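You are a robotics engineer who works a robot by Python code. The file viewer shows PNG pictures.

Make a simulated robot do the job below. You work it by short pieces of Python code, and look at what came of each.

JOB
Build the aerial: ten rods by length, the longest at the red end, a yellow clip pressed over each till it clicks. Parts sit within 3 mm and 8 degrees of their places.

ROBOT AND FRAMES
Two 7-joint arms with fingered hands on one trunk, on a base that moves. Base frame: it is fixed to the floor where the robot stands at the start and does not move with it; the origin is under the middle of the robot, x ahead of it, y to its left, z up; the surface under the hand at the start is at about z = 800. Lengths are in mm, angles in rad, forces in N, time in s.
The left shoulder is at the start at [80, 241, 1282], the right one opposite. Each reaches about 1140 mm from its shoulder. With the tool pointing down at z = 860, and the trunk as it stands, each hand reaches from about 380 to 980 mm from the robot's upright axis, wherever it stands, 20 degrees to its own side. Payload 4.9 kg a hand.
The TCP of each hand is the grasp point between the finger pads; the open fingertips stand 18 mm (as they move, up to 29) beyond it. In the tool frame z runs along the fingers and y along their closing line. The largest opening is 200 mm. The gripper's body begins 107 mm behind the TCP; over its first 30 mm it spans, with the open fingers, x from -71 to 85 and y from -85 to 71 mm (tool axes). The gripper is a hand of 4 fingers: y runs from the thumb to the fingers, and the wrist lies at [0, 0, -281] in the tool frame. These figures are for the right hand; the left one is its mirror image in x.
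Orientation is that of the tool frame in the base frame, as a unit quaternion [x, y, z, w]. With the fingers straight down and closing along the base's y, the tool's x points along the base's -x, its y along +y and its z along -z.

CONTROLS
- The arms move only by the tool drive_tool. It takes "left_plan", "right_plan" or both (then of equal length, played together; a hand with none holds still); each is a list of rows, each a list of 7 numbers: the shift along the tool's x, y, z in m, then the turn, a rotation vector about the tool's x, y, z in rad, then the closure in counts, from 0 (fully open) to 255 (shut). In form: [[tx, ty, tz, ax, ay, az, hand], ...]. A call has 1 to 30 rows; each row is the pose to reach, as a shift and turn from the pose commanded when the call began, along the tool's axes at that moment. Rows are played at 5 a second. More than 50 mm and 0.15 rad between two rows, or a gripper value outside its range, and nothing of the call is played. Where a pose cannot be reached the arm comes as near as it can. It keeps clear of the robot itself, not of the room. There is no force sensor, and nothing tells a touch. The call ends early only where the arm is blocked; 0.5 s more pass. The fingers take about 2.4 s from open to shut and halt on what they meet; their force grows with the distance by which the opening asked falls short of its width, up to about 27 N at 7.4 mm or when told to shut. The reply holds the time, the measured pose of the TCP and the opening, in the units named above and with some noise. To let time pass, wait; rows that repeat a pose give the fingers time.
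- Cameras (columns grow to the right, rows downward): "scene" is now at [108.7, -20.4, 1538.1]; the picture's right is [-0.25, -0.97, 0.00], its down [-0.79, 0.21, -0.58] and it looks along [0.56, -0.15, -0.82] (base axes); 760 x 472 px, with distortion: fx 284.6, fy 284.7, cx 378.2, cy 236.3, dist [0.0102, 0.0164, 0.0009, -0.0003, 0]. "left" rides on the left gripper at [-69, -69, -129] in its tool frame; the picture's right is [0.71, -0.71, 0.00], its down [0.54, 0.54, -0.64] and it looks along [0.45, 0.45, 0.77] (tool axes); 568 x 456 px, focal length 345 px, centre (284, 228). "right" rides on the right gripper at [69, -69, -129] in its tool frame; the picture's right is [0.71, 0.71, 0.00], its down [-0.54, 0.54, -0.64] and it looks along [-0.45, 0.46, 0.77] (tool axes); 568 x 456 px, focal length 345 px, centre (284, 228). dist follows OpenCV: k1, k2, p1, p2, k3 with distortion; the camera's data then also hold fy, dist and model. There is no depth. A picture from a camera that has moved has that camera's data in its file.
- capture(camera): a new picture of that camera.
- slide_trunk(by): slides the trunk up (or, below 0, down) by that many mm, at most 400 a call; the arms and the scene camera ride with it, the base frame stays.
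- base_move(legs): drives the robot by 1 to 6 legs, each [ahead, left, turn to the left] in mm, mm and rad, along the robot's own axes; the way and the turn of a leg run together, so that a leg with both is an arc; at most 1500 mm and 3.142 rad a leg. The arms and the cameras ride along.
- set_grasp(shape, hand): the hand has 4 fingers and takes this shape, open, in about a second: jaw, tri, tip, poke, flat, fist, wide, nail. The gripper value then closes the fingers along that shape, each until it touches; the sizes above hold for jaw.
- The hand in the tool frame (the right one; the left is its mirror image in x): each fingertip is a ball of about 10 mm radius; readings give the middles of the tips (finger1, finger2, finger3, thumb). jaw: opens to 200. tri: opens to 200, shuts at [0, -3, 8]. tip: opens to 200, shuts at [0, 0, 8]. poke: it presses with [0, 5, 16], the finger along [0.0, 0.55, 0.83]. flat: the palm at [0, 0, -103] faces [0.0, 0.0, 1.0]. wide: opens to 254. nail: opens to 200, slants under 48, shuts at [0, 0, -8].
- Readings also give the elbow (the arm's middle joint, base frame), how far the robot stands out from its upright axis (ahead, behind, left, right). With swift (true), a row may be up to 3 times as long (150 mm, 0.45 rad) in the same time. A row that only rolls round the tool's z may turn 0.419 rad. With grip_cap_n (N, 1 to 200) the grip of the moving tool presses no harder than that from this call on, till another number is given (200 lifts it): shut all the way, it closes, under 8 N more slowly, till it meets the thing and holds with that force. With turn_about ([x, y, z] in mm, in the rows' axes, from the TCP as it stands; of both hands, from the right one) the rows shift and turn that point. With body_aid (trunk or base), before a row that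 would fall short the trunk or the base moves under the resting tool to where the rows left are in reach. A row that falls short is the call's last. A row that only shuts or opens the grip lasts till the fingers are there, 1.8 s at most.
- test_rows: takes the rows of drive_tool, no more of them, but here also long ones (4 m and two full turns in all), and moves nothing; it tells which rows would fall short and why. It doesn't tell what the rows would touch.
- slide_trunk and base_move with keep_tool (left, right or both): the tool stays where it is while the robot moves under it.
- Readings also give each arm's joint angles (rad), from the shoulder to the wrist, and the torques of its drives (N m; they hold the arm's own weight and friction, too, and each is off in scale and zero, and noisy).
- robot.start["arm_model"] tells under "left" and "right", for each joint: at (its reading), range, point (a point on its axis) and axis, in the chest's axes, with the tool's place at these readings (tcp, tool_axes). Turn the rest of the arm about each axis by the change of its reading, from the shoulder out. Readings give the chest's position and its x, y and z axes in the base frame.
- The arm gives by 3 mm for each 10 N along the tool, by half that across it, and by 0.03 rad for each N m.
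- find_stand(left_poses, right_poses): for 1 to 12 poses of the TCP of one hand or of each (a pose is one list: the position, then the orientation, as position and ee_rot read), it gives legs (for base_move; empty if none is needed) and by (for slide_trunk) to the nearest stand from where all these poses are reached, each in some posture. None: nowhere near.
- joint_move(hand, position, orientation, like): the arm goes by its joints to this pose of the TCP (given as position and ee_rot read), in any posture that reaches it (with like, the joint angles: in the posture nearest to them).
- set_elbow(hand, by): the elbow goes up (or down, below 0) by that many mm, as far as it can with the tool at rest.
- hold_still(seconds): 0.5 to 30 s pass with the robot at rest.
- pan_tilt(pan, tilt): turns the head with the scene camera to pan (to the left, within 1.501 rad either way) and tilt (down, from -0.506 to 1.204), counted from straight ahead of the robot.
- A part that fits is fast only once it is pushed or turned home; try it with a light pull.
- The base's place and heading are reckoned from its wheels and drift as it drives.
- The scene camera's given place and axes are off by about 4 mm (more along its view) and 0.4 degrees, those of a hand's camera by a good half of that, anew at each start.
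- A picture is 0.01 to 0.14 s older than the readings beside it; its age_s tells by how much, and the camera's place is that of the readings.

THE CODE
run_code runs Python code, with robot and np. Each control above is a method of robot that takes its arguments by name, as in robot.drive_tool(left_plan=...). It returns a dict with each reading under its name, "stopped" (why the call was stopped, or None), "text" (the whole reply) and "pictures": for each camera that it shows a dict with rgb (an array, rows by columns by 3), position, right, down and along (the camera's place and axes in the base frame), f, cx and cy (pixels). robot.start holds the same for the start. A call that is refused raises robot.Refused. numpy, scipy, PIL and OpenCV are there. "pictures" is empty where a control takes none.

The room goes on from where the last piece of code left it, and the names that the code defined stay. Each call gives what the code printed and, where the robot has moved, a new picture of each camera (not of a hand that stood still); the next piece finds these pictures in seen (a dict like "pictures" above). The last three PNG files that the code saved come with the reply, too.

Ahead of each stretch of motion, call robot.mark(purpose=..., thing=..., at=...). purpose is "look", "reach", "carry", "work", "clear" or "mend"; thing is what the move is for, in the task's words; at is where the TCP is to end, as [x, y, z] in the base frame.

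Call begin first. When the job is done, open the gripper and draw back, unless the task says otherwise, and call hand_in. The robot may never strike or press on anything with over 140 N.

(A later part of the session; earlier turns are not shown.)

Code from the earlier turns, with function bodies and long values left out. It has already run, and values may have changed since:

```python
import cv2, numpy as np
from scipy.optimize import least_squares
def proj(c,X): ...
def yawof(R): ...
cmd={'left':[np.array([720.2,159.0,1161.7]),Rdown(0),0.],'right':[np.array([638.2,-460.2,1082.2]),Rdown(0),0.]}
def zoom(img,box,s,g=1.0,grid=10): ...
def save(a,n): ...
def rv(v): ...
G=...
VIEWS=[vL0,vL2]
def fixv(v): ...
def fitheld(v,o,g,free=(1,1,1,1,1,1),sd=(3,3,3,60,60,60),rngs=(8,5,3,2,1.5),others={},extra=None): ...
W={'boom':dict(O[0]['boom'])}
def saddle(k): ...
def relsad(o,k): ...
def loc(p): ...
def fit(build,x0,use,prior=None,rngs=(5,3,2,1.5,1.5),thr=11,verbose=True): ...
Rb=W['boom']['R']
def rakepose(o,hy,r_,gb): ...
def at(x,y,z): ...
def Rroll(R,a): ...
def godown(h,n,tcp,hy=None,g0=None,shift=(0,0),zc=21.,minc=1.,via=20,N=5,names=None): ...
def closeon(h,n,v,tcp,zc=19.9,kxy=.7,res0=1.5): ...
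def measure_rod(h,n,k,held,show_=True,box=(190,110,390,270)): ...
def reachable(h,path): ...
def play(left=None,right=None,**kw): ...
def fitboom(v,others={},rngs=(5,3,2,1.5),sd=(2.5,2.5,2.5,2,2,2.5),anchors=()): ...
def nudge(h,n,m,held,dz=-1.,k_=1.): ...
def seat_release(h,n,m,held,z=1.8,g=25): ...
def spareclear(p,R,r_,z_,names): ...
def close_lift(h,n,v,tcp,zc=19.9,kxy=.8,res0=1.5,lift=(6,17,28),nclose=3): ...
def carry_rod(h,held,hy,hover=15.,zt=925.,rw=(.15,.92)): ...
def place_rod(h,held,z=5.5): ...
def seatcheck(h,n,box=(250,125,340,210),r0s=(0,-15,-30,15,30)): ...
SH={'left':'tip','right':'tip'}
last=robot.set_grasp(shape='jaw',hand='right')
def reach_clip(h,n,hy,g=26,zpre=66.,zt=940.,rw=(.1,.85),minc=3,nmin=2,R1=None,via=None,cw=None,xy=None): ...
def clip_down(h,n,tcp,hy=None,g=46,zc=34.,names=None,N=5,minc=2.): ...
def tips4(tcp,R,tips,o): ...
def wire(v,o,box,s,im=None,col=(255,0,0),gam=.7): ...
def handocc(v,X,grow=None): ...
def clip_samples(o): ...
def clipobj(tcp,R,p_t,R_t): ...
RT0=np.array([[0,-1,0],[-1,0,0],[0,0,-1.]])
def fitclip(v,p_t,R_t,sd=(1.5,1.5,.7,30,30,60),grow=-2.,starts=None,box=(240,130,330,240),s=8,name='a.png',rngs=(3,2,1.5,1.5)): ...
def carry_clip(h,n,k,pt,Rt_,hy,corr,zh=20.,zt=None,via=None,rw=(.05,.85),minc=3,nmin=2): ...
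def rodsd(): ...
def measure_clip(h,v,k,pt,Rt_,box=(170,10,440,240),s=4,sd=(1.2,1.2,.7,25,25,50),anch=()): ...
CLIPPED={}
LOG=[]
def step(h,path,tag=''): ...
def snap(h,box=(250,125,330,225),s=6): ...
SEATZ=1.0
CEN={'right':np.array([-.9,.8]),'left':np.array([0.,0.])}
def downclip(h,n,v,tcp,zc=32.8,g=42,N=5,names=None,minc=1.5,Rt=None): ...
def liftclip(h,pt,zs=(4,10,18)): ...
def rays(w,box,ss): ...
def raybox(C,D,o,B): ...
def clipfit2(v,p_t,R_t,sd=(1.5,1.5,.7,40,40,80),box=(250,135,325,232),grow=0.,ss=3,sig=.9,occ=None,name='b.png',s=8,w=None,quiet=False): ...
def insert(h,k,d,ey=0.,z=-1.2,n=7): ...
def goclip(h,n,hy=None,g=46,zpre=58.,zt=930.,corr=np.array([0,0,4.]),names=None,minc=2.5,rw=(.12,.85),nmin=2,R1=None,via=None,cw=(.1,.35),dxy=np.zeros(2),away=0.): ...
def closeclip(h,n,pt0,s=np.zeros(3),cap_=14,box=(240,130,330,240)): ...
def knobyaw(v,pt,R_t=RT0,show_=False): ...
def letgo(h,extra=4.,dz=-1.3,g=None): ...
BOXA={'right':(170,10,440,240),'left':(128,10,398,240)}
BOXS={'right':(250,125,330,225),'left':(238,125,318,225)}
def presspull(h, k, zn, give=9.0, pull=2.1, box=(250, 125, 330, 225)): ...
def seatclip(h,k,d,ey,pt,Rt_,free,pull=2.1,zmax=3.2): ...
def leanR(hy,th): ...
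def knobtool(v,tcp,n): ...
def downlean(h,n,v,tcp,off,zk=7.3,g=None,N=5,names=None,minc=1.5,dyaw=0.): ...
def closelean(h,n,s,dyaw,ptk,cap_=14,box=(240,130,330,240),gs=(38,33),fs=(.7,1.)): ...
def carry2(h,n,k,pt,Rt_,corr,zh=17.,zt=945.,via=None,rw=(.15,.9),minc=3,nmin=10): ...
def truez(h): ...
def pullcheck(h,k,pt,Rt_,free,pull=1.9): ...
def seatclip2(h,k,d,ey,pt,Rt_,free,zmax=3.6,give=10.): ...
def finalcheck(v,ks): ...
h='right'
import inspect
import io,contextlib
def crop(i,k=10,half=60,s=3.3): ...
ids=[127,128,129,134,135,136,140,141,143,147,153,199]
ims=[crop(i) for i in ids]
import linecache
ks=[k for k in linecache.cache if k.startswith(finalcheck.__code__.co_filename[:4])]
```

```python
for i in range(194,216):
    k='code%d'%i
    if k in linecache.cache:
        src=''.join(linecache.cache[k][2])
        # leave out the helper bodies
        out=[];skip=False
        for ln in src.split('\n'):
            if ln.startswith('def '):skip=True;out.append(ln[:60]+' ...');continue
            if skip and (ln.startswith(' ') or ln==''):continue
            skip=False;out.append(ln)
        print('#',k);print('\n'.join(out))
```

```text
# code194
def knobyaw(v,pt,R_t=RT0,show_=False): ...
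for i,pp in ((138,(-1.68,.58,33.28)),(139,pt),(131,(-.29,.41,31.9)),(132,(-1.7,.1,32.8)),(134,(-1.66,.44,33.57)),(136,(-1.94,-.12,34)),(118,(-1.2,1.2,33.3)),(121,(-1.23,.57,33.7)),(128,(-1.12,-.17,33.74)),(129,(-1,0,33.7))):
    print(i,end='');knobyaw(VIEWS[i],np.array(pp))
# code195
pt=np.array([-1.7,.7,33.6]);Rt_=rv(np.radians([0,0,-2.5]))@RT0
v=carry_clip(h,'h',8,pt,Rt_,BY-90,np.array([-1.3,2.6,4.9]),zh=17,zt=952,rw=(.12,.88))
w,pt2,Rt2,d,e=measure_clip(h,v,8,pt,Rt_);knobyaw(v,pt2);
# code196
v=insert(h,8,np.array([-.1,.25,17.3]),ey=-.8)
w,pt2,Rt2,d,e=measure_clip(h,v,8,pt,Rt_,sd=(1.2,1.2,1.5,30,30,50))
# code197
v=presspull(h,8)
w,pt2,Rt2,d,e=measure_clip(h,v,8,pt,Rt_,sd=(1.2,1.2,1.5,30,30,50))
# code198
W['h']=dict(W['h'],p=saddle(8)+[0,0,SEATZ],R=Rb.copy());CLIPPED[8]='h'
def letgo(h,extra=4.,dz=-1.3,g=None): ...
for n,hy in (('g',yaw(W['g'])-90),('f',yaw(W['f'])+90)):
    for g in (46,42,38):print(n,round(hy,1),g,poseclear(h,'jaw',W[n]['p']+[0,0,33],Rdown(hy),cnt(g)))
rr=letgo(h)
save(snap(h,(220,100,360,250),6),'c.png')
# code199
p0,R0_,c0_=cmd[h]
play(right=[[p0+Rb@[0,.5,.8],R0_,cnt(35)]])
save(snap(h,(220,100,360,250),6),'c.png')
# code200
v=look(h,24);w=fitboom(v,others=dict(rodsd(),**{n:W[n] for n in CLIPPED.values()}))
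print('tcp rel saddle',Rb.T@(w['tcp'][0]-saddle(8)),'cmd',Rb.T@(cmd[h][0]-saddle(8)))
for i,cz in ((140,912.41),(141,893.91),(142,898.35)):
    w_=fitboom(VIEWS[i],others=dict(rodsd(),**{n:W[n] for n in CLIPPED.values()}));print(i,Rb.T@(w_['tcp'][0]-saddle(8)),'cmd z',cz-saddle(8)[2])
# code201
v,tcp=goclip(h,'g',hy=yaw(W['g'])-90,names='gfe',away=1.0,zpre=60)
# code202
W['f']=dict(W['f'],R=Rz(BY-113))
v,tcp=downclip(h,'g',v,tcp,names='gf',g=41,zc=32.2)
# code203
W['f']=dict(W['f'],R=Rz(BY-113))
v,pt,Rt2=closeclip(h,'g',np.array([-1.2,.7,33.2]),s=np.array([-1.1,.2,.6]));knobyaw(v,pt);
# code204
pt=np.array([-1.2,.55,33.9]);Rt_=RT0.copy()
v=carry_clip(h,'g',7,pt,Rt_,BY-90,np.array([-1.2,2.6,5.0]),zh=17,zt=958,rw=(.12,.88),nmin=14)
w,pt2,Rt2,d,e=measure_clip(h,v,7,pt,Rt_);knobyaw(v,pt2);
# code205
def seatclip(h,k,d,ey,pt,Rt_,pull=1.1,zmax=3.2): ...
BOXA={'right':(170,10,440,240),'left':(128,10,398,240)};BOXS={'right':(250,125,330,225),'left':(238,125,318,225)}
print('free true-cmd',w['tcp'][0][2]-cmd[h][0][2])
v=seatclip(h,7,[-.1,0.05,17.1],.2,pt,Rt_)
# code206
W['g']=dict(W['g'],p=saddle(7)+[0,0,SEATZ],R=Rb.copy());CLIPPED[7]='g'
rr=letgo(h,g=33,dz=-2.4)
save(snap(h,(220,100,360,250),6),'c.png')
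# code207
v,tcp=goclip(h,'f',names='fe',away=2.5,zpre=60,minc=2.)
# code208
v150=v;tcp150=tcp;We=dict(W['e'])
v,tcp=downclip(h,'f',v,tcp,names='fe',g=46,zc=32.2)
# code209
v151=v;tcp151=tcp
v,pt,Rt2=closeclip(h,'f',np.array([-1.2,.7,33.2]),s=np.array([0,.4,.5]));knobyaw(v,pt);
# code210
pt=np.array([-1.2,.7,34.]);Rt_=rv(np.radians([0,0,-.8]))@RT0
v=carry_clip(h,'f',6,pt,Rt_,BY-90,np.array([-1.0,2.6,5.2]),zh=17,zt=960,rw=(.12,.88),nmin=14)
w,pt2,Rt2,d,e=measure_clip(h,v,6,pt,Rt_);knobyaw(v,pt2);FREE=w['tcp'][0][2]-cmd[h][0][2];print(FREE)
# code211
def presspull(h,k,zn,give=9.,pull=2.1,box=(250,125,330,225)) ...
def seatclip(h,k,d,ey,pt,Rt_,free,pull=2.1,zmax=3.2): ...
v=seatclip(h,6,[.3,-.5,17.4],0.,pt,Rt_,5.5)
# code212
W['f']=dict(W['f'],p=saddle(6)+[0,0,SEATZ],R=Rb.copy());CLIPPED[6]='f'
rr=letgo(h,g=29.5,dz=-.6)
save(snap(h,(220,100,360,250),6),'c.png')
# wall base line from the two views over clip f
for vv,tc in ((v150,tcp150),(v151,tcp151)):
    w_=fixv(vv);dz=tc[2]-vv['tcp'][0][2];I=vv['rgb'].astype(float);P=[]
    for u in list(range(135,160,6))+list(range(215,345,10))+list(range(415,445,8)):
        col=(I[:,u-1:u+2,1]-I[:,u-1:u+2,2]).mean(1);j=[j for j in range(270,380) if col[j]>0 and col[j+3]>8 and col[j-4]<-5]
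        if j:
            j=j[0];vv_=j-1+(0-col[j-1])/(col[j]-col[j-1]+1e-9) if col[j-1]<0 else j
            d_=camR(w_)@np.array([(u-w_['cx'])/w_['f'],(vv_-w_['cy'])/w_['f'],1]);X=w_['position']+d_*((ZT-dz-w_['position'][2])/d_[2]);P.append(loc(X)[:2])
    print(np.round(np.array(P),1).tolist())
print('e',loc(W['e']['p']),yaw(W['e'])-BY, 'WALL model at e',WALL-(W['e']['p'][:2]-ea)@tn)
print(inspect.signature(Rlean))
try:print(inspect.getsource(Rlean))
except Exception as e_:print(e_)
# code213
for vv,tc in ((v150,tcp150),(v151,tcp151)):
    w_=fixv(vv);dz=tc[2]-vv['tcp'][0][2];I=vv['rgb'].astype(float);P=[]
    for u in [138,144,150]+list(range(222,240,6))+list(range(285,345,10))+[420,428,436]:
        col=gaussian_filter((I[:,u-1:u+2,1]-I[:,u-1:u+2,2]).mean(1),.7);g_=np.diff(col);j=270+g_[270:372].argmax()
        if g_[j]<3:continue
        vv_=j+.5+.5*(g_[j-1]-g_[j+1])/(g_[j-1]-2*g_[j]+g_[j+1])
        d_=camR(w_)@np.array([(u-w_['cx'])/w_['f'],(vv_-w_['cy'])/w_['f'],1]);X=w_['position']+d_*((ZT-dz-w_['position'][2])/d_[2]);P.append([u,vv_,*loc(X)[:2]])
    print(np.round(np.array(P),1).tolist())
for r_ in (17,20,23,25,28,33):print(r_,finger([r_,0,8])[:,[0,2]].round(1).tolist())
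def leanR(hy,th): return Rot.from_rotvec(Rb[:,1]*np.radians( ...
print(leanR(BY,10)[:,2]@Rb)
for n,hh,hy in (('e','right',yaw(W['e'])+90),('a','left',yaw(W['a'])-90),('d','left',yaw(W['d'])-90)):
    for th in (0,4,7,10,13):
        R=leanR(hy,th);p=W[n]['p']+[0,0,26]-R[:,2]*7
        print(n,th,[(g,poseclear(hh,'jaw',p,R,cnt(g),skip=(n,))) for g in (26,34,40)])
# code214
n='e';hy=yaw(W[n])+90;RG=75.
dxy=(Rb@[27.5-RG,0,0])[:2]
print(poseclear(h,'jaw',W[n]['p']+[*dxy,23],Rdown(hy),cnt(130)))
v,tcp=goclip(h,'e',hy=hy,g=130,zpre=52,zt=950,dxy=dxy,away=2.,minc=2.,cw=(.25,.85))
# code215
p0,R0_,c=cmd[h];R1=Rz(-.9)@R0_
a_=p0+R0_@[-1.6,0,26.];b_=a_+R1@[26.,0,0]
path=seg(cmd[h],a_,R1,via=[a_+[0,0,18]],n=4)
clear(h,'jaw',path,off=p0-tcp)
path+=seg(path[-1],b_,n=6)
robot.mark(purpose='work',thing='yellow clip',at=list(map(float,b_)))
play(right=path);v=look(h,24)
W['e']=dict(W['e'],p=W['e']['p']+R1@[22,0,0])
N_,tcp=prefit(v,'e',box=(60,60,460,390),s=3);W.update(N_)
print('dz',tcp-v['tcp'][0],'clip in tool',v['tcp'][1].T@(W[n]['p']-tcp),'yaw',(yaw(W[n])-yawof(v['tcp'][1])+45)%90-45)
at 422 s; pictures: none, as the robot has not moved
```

```python
for i in range(216,255):
    k='code%d'%i
    if k in linecache.cache:
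        src=''.join(linecache.cache[k][2])
        out=[];skip=False
        for ln in src.split('\n'):
            if ln.startswith('def '):skip=True;out.append(ln[:60]+' ...');continue
            if skip and (ln.startswith(' ') or ln==''):continue
            skip=False;out.append(ln)
        print('#',k);print('\n'.join(out))
```

```text
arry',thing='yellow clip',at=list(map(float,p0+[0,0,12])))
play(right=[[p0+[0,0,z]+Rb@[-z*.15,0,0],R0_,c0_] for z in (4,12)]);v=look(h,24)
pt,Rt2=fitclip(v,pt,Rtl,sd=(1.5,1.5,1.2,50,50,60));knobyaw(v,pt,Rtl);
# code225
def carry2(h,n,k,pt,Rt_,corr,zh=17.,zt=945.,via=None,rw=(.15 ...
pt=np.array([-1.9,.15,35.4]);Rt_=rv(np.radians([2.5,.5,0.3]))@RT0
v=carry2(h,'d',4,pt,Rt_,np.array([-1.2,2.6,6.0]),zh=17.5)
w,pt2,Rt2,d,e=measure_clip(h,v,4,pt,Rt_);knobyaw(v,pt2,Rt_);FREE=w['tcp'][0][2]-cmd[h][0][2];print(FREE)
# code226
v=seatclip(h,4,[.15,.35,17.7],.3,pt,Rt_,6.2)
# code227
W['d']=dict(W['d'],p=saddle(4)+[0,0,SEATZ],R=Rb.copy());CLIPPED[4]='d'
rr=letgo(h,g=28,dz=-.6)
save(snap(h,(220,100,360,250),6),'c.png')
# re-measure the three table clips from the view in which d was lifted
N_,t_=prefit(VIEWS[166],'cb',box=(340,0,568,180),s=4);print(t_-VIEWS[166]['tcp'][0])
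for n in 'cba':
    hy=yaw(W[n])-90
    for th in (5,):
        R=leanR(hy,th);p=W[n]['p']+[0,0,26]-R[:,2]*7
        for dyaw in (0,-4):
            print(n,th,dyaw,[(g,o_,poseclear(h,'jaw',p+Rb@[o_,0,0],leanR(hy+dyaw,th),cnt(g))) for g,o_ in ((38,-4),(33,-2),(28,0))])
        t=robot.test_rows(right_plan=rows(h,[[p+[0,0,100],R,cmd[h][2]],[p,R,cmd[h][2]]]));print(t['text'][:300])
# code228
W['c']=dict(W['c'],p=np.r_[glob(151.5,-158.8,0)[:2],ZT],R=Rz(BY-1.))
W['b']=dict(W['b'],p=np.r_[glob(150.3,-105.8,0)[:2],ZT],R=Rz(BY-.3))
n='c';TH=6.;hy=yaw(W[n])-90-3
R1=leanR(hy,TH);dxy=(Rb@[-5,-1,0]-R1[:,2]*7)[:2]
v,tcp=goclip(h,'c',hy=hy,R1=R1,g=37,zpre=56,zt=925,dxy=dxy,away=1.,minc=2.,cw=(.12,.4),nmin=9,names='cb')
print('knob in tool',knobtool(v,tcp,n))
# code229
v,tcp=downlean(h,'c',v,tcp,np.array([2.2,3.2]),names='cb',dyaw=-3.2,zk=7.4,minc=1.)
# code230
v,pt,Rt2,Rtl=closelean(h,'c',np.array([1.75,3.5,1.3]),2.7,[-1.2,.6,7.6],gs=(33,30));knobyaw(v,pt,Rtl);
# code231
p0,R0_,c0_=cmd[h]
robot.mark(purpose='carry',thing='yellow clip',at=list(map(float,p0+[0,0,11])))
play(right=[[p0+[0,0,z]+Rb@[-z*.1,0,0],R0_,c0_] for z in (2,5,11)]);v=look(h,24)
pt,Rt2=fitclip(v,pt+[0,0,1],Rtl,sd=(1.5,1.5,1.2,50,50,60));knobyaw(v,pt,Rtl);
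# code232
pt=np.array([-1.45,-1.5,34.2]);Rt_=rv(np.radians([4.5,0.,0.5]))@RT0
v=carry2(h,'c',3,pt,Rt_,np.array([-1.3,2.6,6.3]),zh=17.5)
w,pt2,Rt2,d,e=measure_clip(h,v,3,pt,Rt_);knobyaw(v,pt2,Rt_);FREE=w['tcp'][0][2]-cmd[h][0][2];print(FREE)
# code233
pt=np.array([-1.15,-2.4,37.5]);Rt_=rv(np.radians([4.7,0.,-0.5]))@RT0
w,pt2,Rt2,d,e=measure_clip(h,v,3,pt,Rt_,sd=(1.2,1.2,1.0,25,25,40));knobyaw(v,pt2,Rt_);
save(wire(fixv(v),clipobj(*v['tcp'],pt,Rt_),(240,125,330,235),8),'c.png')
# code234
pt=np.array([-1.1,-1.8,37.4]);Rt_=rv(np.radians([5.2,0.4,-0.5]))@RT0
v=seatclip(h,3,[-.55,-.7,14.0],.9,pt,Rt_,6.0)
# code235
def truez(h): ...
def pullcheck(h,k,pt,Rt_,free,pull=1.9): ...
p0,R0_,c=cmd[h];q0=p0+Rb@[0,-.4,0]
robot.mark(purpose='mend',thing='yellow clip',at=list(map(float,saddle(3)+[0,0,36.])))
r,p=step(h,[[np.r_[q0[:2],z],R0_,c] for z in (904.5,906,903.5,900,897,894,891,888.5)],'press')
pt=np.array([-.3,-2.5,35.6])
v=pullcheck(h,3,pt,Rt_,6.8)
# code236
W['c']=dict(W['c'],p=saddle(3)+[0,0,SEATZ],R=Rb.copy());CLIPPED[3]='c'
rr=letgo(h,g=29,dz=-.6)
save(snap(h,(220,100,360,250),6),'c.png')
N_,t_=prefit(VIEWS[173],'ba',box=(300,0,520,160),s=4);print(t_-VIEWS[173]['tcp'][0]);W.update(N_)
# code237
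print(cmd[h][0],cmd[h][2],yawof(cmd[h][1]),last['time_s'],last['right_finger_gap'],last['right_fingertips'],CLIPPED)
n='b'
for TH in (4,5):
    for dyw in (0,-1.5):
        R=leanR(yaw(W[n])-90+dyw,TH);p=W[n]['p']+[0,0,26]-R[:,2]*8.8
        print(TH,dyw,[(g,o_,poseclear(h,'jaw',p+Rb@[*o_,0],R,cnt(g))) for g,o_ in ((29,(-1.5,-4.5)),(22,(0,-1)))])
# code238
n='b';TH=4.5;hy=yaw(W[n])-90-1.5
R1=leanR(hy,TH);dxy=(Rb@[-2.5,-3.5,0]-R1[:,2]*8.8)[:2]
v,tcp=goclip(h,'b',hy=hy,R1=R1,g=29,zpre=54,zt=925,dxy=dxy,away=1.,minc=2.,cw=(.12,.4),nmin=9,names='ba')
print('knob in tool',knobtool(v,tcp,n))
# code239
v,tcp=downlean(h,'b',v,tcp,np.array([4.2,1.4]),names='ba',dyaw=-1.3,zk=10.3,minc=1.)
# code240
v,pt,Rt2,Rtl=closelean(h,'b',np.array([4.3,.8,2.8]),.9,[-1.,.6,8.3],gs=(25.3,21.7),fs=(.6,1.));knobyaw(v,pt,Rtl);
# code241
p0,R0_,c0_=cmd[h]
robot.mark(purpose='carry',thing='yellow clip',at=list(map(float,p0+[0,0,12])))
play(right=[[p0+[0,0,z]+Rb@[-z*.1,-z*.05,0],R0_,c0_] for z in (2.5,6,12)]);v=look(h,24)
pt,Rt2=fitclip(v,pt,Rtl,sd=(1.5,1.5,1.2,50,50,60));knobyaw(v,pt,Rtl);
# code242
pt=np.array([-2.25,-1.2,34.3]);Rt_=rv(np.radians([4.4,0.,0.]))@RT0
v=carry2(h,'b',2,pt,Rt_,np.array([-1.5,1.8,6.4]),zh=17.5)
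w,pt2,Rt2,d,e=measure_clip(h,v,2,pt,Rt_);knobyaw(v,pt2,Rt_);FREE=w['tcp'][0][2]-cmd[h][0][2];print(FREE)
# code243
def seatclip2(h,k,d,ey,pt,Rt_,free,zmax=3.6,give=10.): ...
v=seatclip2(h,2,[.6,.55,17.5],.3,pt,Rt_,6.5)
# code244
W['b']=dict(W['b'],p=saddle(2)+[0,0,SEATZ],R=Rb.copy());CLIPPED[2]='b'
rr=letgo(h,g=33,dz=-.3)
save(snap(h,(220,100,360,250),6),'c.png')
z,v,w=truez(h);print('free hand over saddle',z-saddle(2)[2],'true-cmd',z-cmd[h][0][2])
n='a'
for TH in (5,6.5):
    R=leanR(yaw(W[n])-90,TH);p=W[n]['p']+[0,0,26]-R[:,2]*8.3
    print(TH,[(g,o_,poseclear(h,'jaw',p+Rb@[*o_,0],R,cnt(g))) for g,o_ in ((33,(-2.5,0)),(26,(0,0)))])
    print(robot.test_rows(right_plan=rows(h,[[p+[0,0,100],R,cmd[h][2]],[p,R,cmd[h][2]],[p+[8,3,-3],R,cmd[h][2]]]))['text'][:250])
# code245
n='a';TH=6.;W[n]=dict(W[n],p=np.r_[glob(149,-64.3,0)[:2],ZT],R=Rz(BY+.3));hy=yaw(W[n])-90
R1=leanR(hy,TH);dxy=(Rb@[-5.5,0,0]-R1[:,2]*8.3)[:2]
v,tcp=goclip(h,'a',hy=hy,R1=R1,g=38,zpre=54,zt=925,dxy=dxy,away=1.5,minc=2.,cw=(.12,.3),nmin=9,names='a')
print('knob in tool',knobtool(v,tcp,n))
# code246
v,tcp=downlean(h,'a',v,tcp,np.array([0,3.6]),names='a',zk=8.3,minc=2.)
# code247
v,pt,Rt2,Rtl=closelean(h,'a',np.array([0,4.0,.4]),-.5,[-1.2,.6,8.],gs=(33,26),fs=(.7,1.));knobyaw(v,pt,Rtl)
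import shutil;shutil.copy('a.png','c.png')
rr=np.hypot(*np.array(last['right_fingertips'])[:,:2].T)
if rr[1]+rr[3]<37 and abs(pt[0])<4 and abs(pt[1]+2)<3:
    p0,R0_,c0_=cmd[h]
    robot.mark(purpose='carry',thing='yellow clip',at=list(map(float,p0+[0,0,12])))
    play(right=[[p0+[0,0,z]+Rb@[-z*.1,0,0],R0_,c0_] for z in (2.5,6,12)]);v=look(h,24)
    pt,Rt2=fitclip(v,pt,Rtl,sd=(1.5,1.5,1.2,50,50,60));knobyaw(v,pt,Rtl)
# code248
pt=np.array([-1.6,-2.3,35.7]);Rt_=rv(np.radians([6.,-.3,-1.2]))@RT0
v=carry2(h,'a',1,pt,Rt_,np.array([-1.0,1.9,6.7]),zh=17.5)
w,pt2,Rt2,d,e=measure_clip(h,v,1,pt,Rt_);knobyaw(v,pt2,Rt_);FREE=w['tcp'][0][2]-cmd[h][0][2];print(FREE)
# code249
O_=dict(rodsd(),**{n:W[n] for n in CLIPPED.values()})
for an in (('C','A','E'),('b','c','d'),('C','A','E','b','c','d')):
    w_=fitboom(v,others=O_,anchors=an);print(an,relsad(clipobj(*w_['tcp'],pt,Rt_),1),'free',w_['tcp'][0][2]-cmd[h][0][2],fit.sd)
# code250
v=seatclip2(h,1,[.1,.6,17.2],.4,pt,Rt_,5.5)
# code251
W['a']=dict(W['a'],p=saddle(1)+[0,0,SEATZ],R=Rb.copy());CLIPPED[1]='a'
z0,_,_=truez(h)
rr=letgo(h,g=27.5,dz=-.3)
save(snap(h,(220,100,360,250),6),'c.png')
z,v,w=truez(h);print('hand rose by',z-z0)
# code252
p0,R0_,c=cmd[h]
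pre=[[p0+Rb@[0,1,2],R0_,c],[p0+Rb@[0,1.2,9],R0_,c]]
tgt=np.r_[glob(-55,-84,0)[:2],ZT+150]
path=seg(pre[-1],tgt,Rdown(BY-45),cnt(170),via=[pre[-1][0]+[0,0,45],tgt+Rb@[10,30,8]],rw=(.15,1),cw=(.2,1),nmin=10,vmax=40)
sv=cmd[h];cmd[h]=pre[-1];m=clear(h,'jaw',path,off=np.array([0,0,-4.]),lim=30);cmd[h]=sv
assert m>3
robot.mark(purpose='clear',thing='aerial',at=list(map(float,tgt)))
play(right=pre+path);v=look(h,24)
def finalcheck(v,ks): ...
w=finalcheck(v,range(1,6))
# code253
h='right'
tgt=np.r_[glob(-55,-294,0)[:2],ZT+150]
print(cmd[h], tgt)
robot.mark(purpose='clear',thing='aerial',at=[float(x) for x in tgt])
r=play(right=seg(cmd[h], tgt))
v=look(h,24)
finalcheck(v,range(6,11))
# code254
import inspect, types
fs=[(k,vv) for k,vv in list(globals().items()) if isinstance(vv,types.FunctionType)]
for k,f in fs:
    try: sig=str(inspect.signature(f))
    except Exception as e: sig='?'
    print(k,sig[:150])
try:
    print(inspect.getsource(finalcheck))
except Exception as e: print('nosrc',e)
at 422 s; pictures: none, as the robot has not moved
```

```python
def dump(a,b):
  for i in range(a,b):
    k='code%d'%i
    if k in linecache.cache:
        src=''.join(linecache.cache[k][2])
        out=[];skip=False
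        for ln in src.split('\n'):
            if ln.startswith('def '):skip=True;out.append(ln[:60]+' ...');continue
            if skip and (ln.startswith(' ') or ln==''):continue
            skip=False;out.append(ln)
        print('#',k);print('\n'.join(out))
dump(170,194)
```

```text
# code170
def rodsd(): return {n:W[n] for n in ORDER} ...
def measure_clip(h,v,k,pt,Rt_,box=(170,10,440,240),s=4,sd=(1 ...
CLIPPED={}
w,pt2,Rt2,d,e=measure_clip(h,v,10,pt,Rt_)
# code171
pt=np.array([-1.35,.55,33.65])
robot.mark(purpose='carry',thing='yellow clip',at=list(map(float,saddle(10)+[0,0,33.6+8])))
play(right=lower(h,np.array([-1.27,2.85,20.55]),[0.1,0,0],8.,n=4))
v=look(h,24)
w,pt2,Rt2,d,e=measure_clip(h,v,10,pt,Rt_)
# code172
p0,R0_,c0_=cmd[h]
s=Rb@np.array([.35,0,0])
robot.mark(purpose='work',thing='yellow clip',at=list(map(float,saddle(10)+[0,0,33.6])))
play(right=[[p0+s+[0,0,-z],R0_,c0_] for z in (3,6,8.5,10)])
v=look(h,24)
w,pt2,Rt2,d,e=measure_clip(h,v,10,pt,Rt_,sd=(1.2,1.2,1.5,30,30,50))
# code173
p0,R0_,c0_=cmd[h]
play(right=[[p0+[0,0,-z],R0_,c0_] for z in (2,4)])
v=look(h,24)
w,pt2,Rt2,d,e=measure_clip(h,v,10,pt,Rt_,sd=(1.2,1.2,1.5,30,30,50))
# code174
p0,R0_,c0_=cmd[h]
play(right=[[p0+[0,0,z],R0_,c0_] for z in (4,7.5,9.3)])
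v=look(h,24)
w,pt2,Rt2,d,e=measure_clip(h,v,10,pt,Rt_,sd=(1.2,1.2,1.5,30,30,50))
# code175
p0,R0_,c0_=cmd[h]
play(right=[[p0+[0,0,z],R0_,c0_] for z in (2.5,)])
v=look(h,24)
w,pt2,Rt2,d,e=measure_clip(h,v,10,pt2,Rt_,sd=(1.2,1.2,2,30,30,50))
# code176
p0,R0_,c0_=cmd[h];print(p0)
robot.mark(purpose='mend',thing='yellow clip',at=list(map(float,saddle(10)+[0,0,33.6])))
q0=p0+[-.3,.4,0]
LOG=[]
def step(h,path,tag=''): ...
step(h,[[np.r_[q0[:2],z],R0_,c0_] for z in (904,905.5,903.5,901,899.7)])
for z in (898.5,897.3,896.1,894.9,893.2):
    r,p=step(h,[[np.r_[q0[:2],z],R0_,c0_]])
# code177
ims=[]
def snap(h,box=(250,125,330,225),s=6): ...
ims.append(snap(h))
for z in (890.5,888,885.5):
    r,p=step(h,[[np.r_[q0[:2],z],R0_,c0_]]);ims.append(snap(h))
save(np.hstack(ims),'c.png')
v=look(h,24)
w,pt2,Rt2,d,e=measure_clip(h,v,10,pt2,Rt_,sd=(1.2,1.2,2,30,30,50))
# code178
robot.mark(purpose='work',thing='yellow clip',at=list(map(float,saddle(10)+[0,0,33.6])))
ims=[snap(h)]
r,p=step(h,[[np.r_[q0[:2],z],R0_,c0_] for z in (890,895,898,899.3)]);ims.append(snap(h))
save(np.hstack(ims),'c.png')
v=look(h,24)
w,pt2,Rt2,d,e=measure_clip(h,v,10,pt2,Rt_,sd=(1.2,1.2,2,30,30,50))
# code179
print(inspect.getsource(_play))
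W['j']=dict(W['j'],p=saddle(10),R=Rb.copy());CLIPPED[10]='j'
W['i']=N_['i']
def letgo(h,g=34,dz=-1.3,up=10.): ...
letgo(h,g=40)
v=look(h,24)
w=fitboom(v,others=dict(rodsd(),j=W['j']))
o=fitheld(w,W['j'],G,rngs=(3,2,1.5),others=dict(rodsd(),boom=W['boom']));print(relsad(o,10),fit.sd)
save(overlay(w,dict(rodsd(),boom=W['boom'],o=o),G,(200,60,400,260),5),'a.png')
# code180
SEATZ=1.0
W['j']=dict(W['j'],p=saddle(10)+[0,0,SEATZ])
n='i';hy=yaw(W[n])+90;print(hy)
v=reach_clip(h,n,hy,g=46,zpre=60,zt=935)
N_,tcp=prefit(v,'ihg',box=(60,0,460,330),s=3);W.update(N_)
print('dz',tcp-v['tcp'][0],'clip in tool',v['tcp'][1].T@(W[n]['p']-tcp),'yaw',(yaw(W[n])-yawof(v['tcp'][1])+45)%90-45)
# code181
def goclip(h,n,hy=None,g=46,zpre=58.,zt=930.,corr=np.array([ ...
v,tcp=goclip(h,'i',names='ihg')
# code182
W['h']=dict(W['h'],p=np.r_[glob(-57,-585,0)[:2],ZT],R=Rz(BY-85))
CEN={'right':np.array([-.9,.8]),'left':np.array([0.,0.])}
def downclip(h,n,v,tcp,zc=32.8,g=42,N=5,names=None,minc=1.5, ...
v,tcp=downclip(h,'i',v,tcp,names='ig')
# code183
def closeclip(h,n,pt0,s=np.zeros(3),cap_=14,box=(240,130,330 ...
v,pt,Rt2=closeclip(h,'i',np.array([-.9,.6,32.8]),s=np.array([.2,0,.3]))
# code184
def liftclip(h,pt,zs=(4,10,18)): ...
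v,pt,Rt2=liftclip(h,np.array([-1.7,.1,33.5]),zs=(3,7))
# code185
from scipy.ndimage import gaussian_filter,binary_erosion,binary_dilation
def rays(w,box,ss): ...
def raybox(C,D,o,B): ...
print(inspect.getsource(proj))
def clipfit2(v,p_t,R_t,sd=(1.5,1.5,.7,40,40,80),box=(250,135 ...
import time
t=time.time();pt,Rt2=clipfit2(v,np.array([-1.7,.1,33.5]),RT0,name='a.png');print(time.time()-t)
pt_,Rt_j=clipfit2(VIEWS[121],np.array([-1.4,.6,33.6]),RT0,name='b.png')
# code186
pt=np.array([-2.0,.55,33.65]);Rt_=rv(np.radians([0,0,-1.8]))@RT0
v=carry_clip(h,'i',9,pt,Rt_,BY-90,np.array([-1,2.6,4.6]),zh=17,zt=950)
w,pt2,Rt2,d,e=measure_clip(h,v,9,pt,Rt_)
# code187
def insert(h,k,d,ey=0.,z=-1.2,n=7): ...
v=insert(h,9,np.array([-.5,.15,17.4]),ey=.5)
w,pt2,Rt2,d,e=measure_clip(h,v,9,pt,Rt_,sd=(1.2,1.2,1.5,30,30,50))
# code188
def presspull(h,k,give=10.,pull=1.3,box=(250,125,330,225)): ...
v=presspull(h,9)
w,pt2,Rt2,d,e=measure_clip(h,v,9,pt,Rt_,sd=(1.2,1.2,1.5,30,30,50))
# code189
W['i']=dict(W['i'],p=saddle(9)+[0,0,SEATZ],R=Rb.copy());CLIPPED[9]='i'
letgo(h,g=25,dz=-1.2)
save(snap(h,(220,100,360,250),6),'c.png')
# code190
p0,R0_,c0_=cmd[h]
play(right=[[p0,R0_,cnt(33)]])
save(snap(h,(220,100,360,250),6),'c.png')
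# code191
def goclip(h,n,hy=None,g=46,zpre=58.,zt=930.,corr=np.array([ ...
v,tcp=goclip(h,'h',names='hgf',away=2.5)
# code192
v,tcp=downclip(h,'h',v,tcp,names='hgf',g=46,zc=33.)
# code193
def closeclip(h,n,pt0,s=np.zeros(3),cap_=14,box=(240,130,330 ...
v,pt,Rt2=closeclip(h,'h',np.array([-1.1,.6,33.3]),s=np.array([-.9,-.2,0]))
at 422 s; pictures: none, as the robot has not moved
```

```python
for L_ in LOG:
    try: print(L_[0],np.round(loc(L_[1]),1),np.round(Rb.T@(L_[2]-L_[1]),1),L_[3][:4])
    except Exception as e: pass
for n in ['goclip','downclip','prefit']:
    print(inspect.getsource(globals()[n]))
print(SEATZ,CEN,SH)
dump(216,225)
```

```text
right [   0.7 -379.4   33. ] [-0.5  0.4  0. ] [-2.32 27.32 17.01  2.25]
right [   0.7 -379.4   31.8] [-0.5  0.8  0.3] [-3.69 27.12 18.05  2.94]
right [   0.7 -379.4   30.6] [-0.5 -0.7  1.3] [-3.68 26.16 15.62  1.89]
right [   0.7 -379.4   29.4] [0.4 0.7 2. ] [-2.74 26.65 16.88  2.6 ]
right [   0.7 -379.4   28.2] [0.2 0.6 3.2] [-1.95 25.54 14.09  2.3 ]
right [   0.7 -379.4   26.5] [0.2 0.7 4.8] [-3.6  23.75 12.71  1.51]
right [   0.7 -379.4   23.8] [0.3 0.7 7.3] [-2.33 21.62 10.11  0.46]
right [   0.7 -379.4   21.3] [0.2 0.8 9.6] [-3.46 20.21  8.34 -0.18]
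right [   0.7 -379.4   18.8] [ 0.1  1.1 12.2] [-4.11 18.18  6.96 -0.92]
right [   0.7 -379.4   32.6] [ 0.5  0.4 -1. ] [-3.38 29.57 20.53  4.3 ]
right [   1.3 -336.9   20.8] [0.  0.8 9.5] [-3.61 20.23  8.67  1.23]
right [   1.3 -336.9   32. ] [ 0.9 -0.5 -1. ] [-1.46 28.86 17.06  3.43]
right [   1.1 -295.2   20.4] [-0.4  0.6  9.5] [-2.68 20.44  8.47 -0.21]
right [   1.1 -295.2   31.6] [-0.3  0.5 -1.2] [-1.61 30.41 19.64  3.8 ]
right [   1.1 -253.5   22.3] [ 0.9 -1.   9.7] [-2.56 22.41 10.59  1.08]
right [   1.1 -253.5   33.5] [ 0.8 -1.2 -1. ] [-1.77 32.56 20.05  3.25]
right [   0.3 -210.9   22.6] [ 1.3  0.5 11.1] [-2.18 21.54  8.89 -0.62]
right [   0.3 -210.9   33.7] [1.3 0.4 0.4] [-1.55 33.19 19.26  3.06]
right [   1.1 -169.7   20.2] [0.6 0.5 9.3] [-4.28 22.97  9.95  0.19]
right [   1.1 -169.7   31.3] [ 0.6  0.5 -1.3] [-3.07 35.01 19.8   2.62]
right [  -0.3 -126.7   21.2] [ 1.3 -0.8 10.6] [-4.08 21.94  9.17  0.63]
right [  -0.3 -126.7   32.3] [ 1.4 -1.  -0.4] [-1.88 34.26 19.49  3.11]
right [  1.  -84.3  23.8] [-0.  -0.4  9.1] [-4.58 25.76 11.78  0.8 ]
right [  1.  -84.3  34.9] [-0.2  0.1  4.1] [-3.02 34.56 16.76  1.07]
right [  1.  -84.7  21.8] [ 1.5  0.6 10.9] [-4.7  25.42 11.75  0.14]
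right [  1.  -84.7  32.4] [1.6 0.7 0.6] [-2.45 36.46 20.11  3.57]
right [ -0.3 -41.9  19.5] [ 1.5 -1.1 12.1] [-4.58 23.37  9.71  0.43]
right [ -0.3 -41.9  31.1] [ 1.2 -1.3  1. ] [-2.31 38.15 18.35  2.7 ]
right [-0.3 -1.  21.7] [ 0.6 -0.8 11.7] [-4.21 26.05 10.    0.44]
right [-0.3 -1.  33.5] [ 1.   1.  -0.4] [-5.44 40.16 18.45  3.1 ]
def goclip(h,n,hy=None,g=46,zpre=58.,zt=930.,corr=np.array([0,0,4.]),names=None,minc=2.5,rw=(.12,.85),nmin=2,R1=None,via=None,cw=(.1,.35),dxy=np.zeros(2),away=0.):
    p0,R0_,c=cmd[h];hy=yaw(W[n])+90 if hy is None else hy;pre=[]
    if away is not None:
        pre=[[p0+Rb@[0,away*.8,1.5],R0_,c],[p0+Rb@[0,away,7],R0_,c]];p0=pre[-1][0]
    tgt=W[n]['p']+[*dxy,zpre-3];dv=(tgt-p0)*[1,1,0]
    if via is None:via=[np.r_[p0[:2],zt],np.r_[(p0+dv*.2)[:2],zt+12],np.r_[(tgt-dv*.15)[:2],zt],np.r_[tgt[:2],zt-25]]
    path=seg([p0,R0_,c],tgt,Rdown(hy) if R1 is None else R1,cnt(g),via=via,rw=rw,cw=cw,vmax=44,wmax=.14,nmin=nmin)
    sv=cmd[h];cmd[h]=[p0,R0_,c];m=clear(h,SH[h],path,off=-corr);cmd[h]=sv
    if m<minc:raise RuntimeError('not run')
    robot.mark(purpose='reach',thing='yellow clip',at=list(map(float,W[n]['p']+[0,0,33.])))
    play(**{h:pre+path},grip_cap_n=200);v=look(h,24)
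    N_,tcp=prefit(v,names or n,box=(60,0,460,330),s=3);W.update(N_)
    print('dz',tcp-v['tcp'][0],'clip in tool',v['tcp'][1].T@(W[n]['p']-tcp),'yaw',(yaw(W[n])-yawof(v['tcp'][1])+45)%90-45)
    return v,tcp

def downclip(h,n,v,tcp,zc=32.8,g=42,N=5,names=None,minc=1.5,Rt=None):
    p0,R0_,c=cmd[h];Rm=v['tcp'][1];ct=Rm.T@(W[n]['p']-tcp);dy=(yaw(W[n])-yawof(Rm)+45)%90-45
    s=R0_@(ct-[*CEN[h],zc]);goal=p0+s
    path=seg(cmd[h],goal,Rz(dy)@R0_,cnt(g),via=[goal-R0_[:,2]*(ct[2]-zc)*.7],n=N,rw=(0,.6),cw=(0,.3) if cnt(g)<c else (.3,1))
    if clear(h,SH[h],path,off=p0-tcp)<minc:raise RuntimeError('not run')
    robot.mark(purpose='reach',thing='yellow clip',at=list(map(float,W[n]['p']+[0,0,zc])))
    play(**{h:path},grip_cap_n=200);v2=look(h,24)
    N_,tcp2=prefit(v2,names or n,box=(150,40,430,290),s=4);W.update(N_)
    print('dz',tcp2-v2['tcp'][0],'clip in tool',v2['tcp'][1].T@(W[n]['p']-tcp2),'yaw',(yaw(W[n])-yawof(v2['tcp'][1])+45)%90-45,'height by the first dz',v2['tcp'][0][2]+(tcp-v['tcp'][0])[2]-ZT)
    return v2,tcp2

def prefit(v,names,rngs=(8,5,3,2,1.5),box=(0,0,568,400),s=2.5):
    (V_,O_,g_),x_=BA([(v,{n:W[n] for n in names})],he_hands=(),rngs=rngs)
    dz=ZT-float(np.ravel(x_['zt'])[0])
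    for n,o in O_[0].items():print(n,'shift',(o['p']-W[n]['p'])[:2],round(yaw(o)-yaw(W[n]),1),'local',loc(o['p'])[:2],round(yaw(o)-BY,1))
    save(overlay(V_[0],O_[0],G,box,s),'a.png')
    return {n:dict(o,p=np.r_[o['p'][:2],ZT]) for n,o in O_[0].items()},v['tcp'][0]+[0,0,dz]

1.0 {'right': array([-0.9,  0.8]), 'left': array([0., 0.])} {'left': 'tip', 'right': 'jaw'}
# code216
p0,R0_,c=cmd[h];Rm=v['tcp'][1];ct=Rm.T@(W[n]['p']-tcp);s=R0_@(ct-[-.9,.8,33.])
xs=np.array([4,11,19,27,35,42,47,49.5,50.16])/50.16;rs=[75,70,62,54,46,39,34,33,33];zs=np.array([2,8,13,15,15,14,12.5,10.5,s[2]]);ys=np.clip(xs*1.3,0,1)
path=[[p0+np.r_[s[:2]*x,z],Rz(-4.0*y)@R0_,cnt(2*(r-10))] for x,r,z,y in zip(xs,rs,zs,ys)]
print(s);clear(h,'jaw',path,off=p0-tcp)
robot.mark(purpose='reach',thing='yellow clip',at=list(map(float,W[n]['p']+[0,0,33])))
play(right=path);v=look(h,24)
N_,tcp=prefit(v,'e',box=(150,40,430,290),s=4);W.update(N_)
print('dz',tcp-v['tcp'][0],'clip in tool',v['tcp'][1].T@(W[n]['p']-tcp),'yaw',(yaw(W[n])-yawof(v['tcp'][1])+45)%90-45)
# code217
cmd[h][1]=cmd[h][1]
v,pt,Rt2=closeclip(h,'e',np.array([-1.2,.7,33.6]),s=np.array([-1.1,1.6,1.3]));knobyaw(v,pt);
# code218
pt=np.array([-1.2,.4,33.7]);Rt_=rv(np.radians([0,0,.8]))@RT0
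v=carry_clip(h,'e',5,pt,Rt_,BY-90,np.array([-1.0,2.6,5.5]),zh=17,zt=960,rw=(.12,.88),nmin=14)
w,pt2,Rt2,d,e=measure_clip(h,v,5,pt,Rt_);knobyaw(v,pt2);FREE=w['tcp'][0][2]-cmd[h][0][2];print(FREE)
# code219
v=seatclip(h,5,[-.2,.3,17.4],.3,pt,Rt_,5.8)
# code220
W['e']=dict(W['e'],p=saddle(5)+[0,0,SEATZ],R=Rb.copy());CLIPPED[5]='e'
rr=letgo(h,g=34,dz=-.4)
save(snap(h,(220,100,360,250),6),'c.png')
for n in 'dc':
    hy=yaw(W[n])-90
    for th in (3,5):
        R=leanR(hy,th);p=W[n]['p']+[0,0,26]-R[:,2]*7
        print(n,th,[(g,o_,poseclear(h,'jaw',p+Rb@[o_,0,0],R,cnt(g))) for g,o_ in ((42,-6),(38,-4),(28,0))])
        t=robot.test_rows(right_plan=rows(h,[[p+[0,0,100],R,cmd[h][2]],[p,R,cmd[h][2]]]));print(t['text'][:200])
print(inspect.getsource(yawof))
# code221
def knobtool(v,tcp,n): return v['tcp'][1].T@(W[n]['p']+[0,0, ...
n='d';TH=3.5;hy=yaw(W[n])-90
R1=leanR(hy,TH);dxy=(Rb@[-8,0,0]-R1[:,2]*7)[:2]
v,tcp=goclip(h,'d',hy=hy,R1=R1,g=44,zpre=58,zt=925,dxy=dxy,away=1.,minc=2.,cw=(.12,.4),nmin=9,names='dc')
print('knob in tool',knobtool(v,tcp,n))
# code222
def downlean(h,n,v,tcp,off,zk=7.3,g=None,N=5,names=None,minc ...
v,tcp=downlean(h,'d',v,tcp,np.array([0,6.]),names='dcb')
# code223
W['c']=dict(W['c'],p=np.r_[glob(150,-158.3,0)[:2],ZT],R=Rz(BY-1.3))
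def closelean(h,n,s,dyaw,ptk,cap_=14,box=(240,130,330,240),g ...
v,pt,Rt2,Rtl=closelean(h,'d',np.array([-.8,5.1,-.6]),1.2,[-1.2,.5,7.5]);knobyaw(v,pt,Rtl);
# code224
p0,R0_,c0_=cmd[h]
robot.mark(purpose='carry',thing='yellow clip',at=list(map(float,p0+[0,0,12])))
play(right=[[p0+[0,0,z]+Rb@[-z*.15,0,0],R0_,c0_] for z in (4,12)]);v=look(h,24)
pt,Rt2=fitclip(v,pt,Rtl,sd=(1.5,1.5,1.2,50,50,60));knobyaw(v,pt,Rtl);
at 422 s; pictures: none, as the robot has not moved
```

```python
v199=VIEWS[199]
O_=dict(rodsd(),**{n:W[n] for k,n in CLIPPED.items() if k!=10})
w199=fitboom(v199,others=O_,anchors=[CLIPPED[k] for k in (6,7,8,9)])
print('tcp true - cmd',w199['tcp'][0]-cmd[h][0],Rb.T@(w199['tcp'][0]-cmd[h][0]))
box=(130,170,260,250)
save(zoom(v199['rgb'],box,12,.7),'a.png')
print(last['left_fingertips'],last['left_finger_gap'])
```

```text
boom fit 572 0.24 correction [-1.85  0.39  3.9   0.22  0.36  2.37] others [(572, np.float64(0.0)), (572, np.float64(0.0)), (572, np.float64(0.0)), (572, np.float64(0.0)), (572, np.float64(0.0))]
tcp true - cmd [-2.42  0.4   5.47] [-2.45  0.11  5.47]
[[-145.7, 0.4, -12.5], [-0.2, 22.5, 7.3], [144.9, 0.3, -11.8], [-0.3, -22.7, 8.4]] 27.8
at 422 s; pictures: a.png
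```

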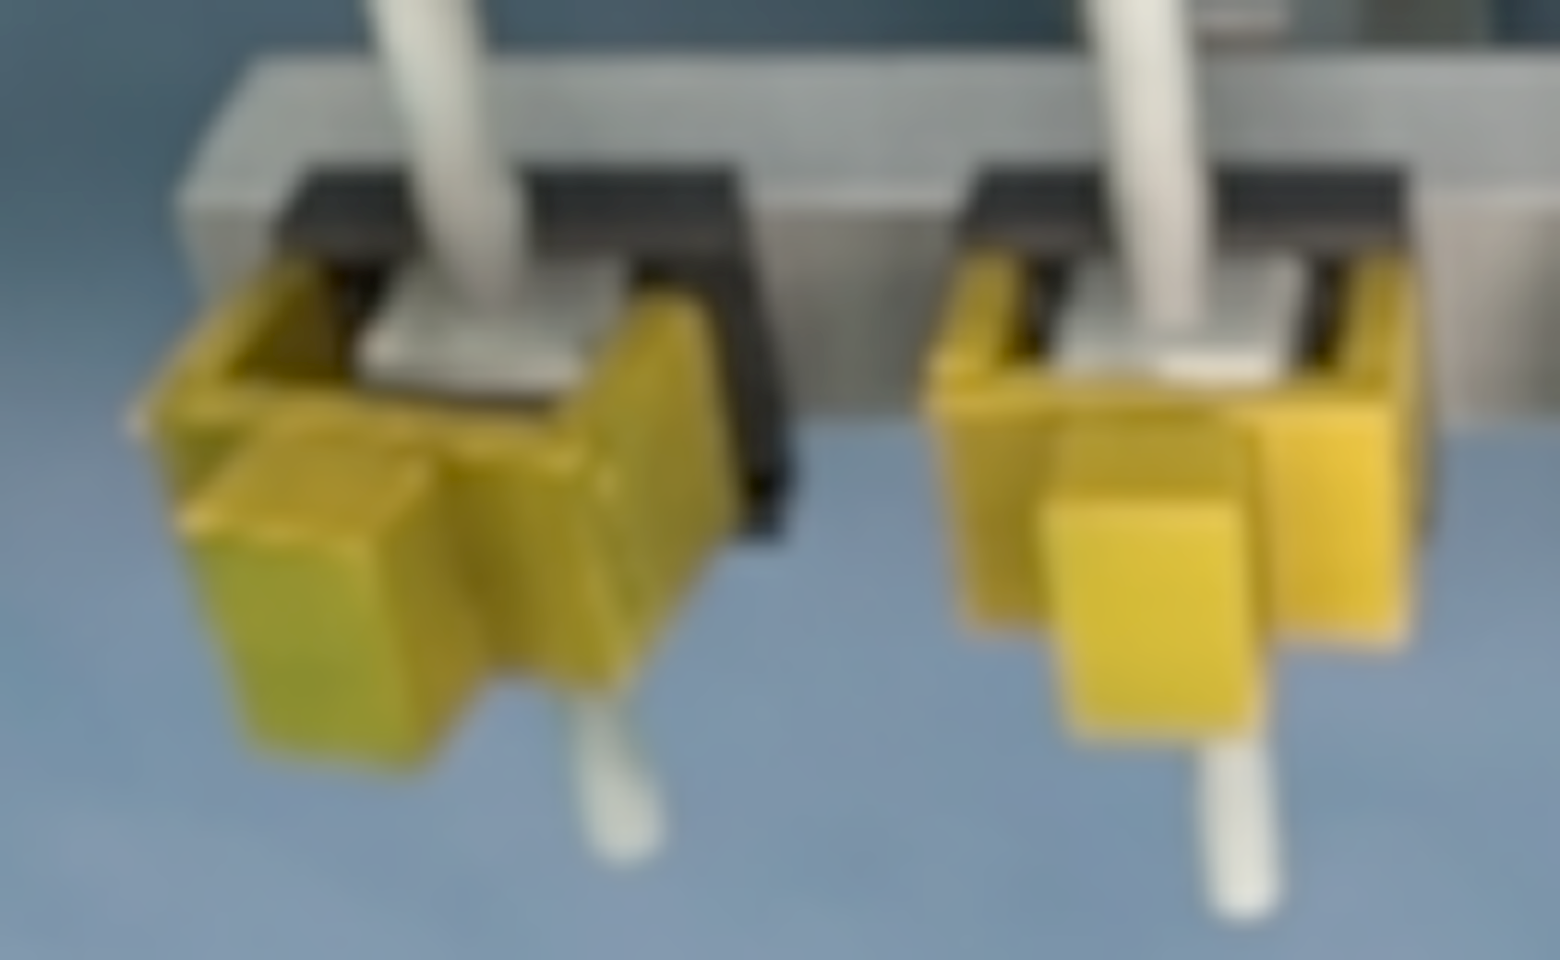

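```python
def px(X,Y):return np.array([box[0]+(X+.5)/12-.5,box[1]+(Y+.5)/12-.5])
g=G;kx,ky,kh,nx,ny,nh=[g[k] for k in ('kx','ky','kh','nx','ny','nh')]
C=[([-nx,-ny,nh],(180,525)),([-nx,ny,nh],(372,548)),([nx,ny,nh],(425,775)),([nx,-ny,nh],(250,755)),([-kx,-ky,kh],(130,420)),([-kx,ky,kh],(585,462)),([kx,ky,kh],(622,695)),([-kx,ky,0],(700,292)),([kx,ky,0],(745,515)),([-nx,ny,kh],(440,450))]
def mo(x):return dict(kind='clip',p=saddle(10)+Rb@x[:3],R=Rb@rv(x[3:]))
def rs(x):
    o=mo(x);return np.r_[(proj(w199,np.array([o['p']+o['R']@c for c,_ in C]))-np.array([px(*u) for _,u in C])).ravel(),x[0]/.5,x[4]/.03,x[5]/.03]
s=least_squares(rs,np.zeros(6));print(s.x[:3],np.degrees(s.x[3:]),np.round(s.fun,1))
o0=mo(s.x)
oth=dict(O_,boom=W['boom'])
o1=fitheld(w199,o0,G,sd=(.5,1.5,1.5,60,20,20),rngs=(2,1.5,1.5),others=oth);print(relsad(o1,10),fit.sd)
ims=[wire(w199,o1,box,8)]
for i in (140,141,143):
    with contextlib.redirect_stdout(io.StringIO()):w_=fitboom(VIEWS[i],others=dict(O_,j=o1))
    o2=fitheld(w_,o1,G,sd=(1,1.5,1.5,60,30,30),rngs=(3,2,1.5),others=oth);print(i,relsad(o2,10))
    u=proj(w_,(saddle(10)+[0,0,12])[None])[0].astype(int)
    ims.append(cv2.resize(wire(w_,o1,(u[0]-50,u[1]-50,u[0]+50,u[1]+50),6),(640,640)))
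save(ims[0],'a.png');save(np.hstack(ims[1:]),'b.png')
for nm,c in (('-y foot outer',[0,-ky,0]),('-y foot inner',[0,-ky+3.2,0]),('+y foot outer',[0,ky,0]),('+y inner',[0,ky-3.2,0]),('knob top',[0,0,nh]),('knob mid',[0,0,22])):print(nm,Rb.T@(o1['p']+o1['R']@c-saddle(10)))
```

```text
[ 0.   -1.45  3.65] [11.15  0.81 -0.19] [-0.4 -0.1 -0.   0.1  1.1  0.5  0.1  0.   0.2 -1.3 -1.1 -0.2  0.7  0.2 -0.8  0.1 -0.4  0.9  0.6 -0.2  0.   0.5 -0.1]
  fit: [(0, 'o', 96, 0.22)]
(array([-0.01, -1.12,  3.25]), array([-0.79,  1.26, 12.28])) [ 0.44  0.4   0.57 12.18 13.31 11.44]
  fit: [(0, 'o', 76, 0.2)]
140 (array([ 0.26, -0.53,  5.04]), array([-1.  ,  0.41, 12.09]))
  fit: [(0, 'o', 70, 0.17)]
141 (array([ 0.52, -0.72,  4.89]), array([-1.48, -0.14, 12.39]))
  fit: [(0, 'o', 69, 0.27)]
143 (array([ 0.28, -1.33,  4.58]), array([-0.1 ,  0.82, 11.74]))
-y foot outer [ -0.26 -14.65   0.31]
-y foot inner [ -0.2  -11.52   0.99]
+y foot outer [ 0.24 12.4   6.2 ]
+y inner [0.19 9.27 5.52]
knob top [ 0.49 -6.87 29.61]
knob mid [ 0.4  -5.81 24.75]
at 422 s; pictures: a.png, b.png
```

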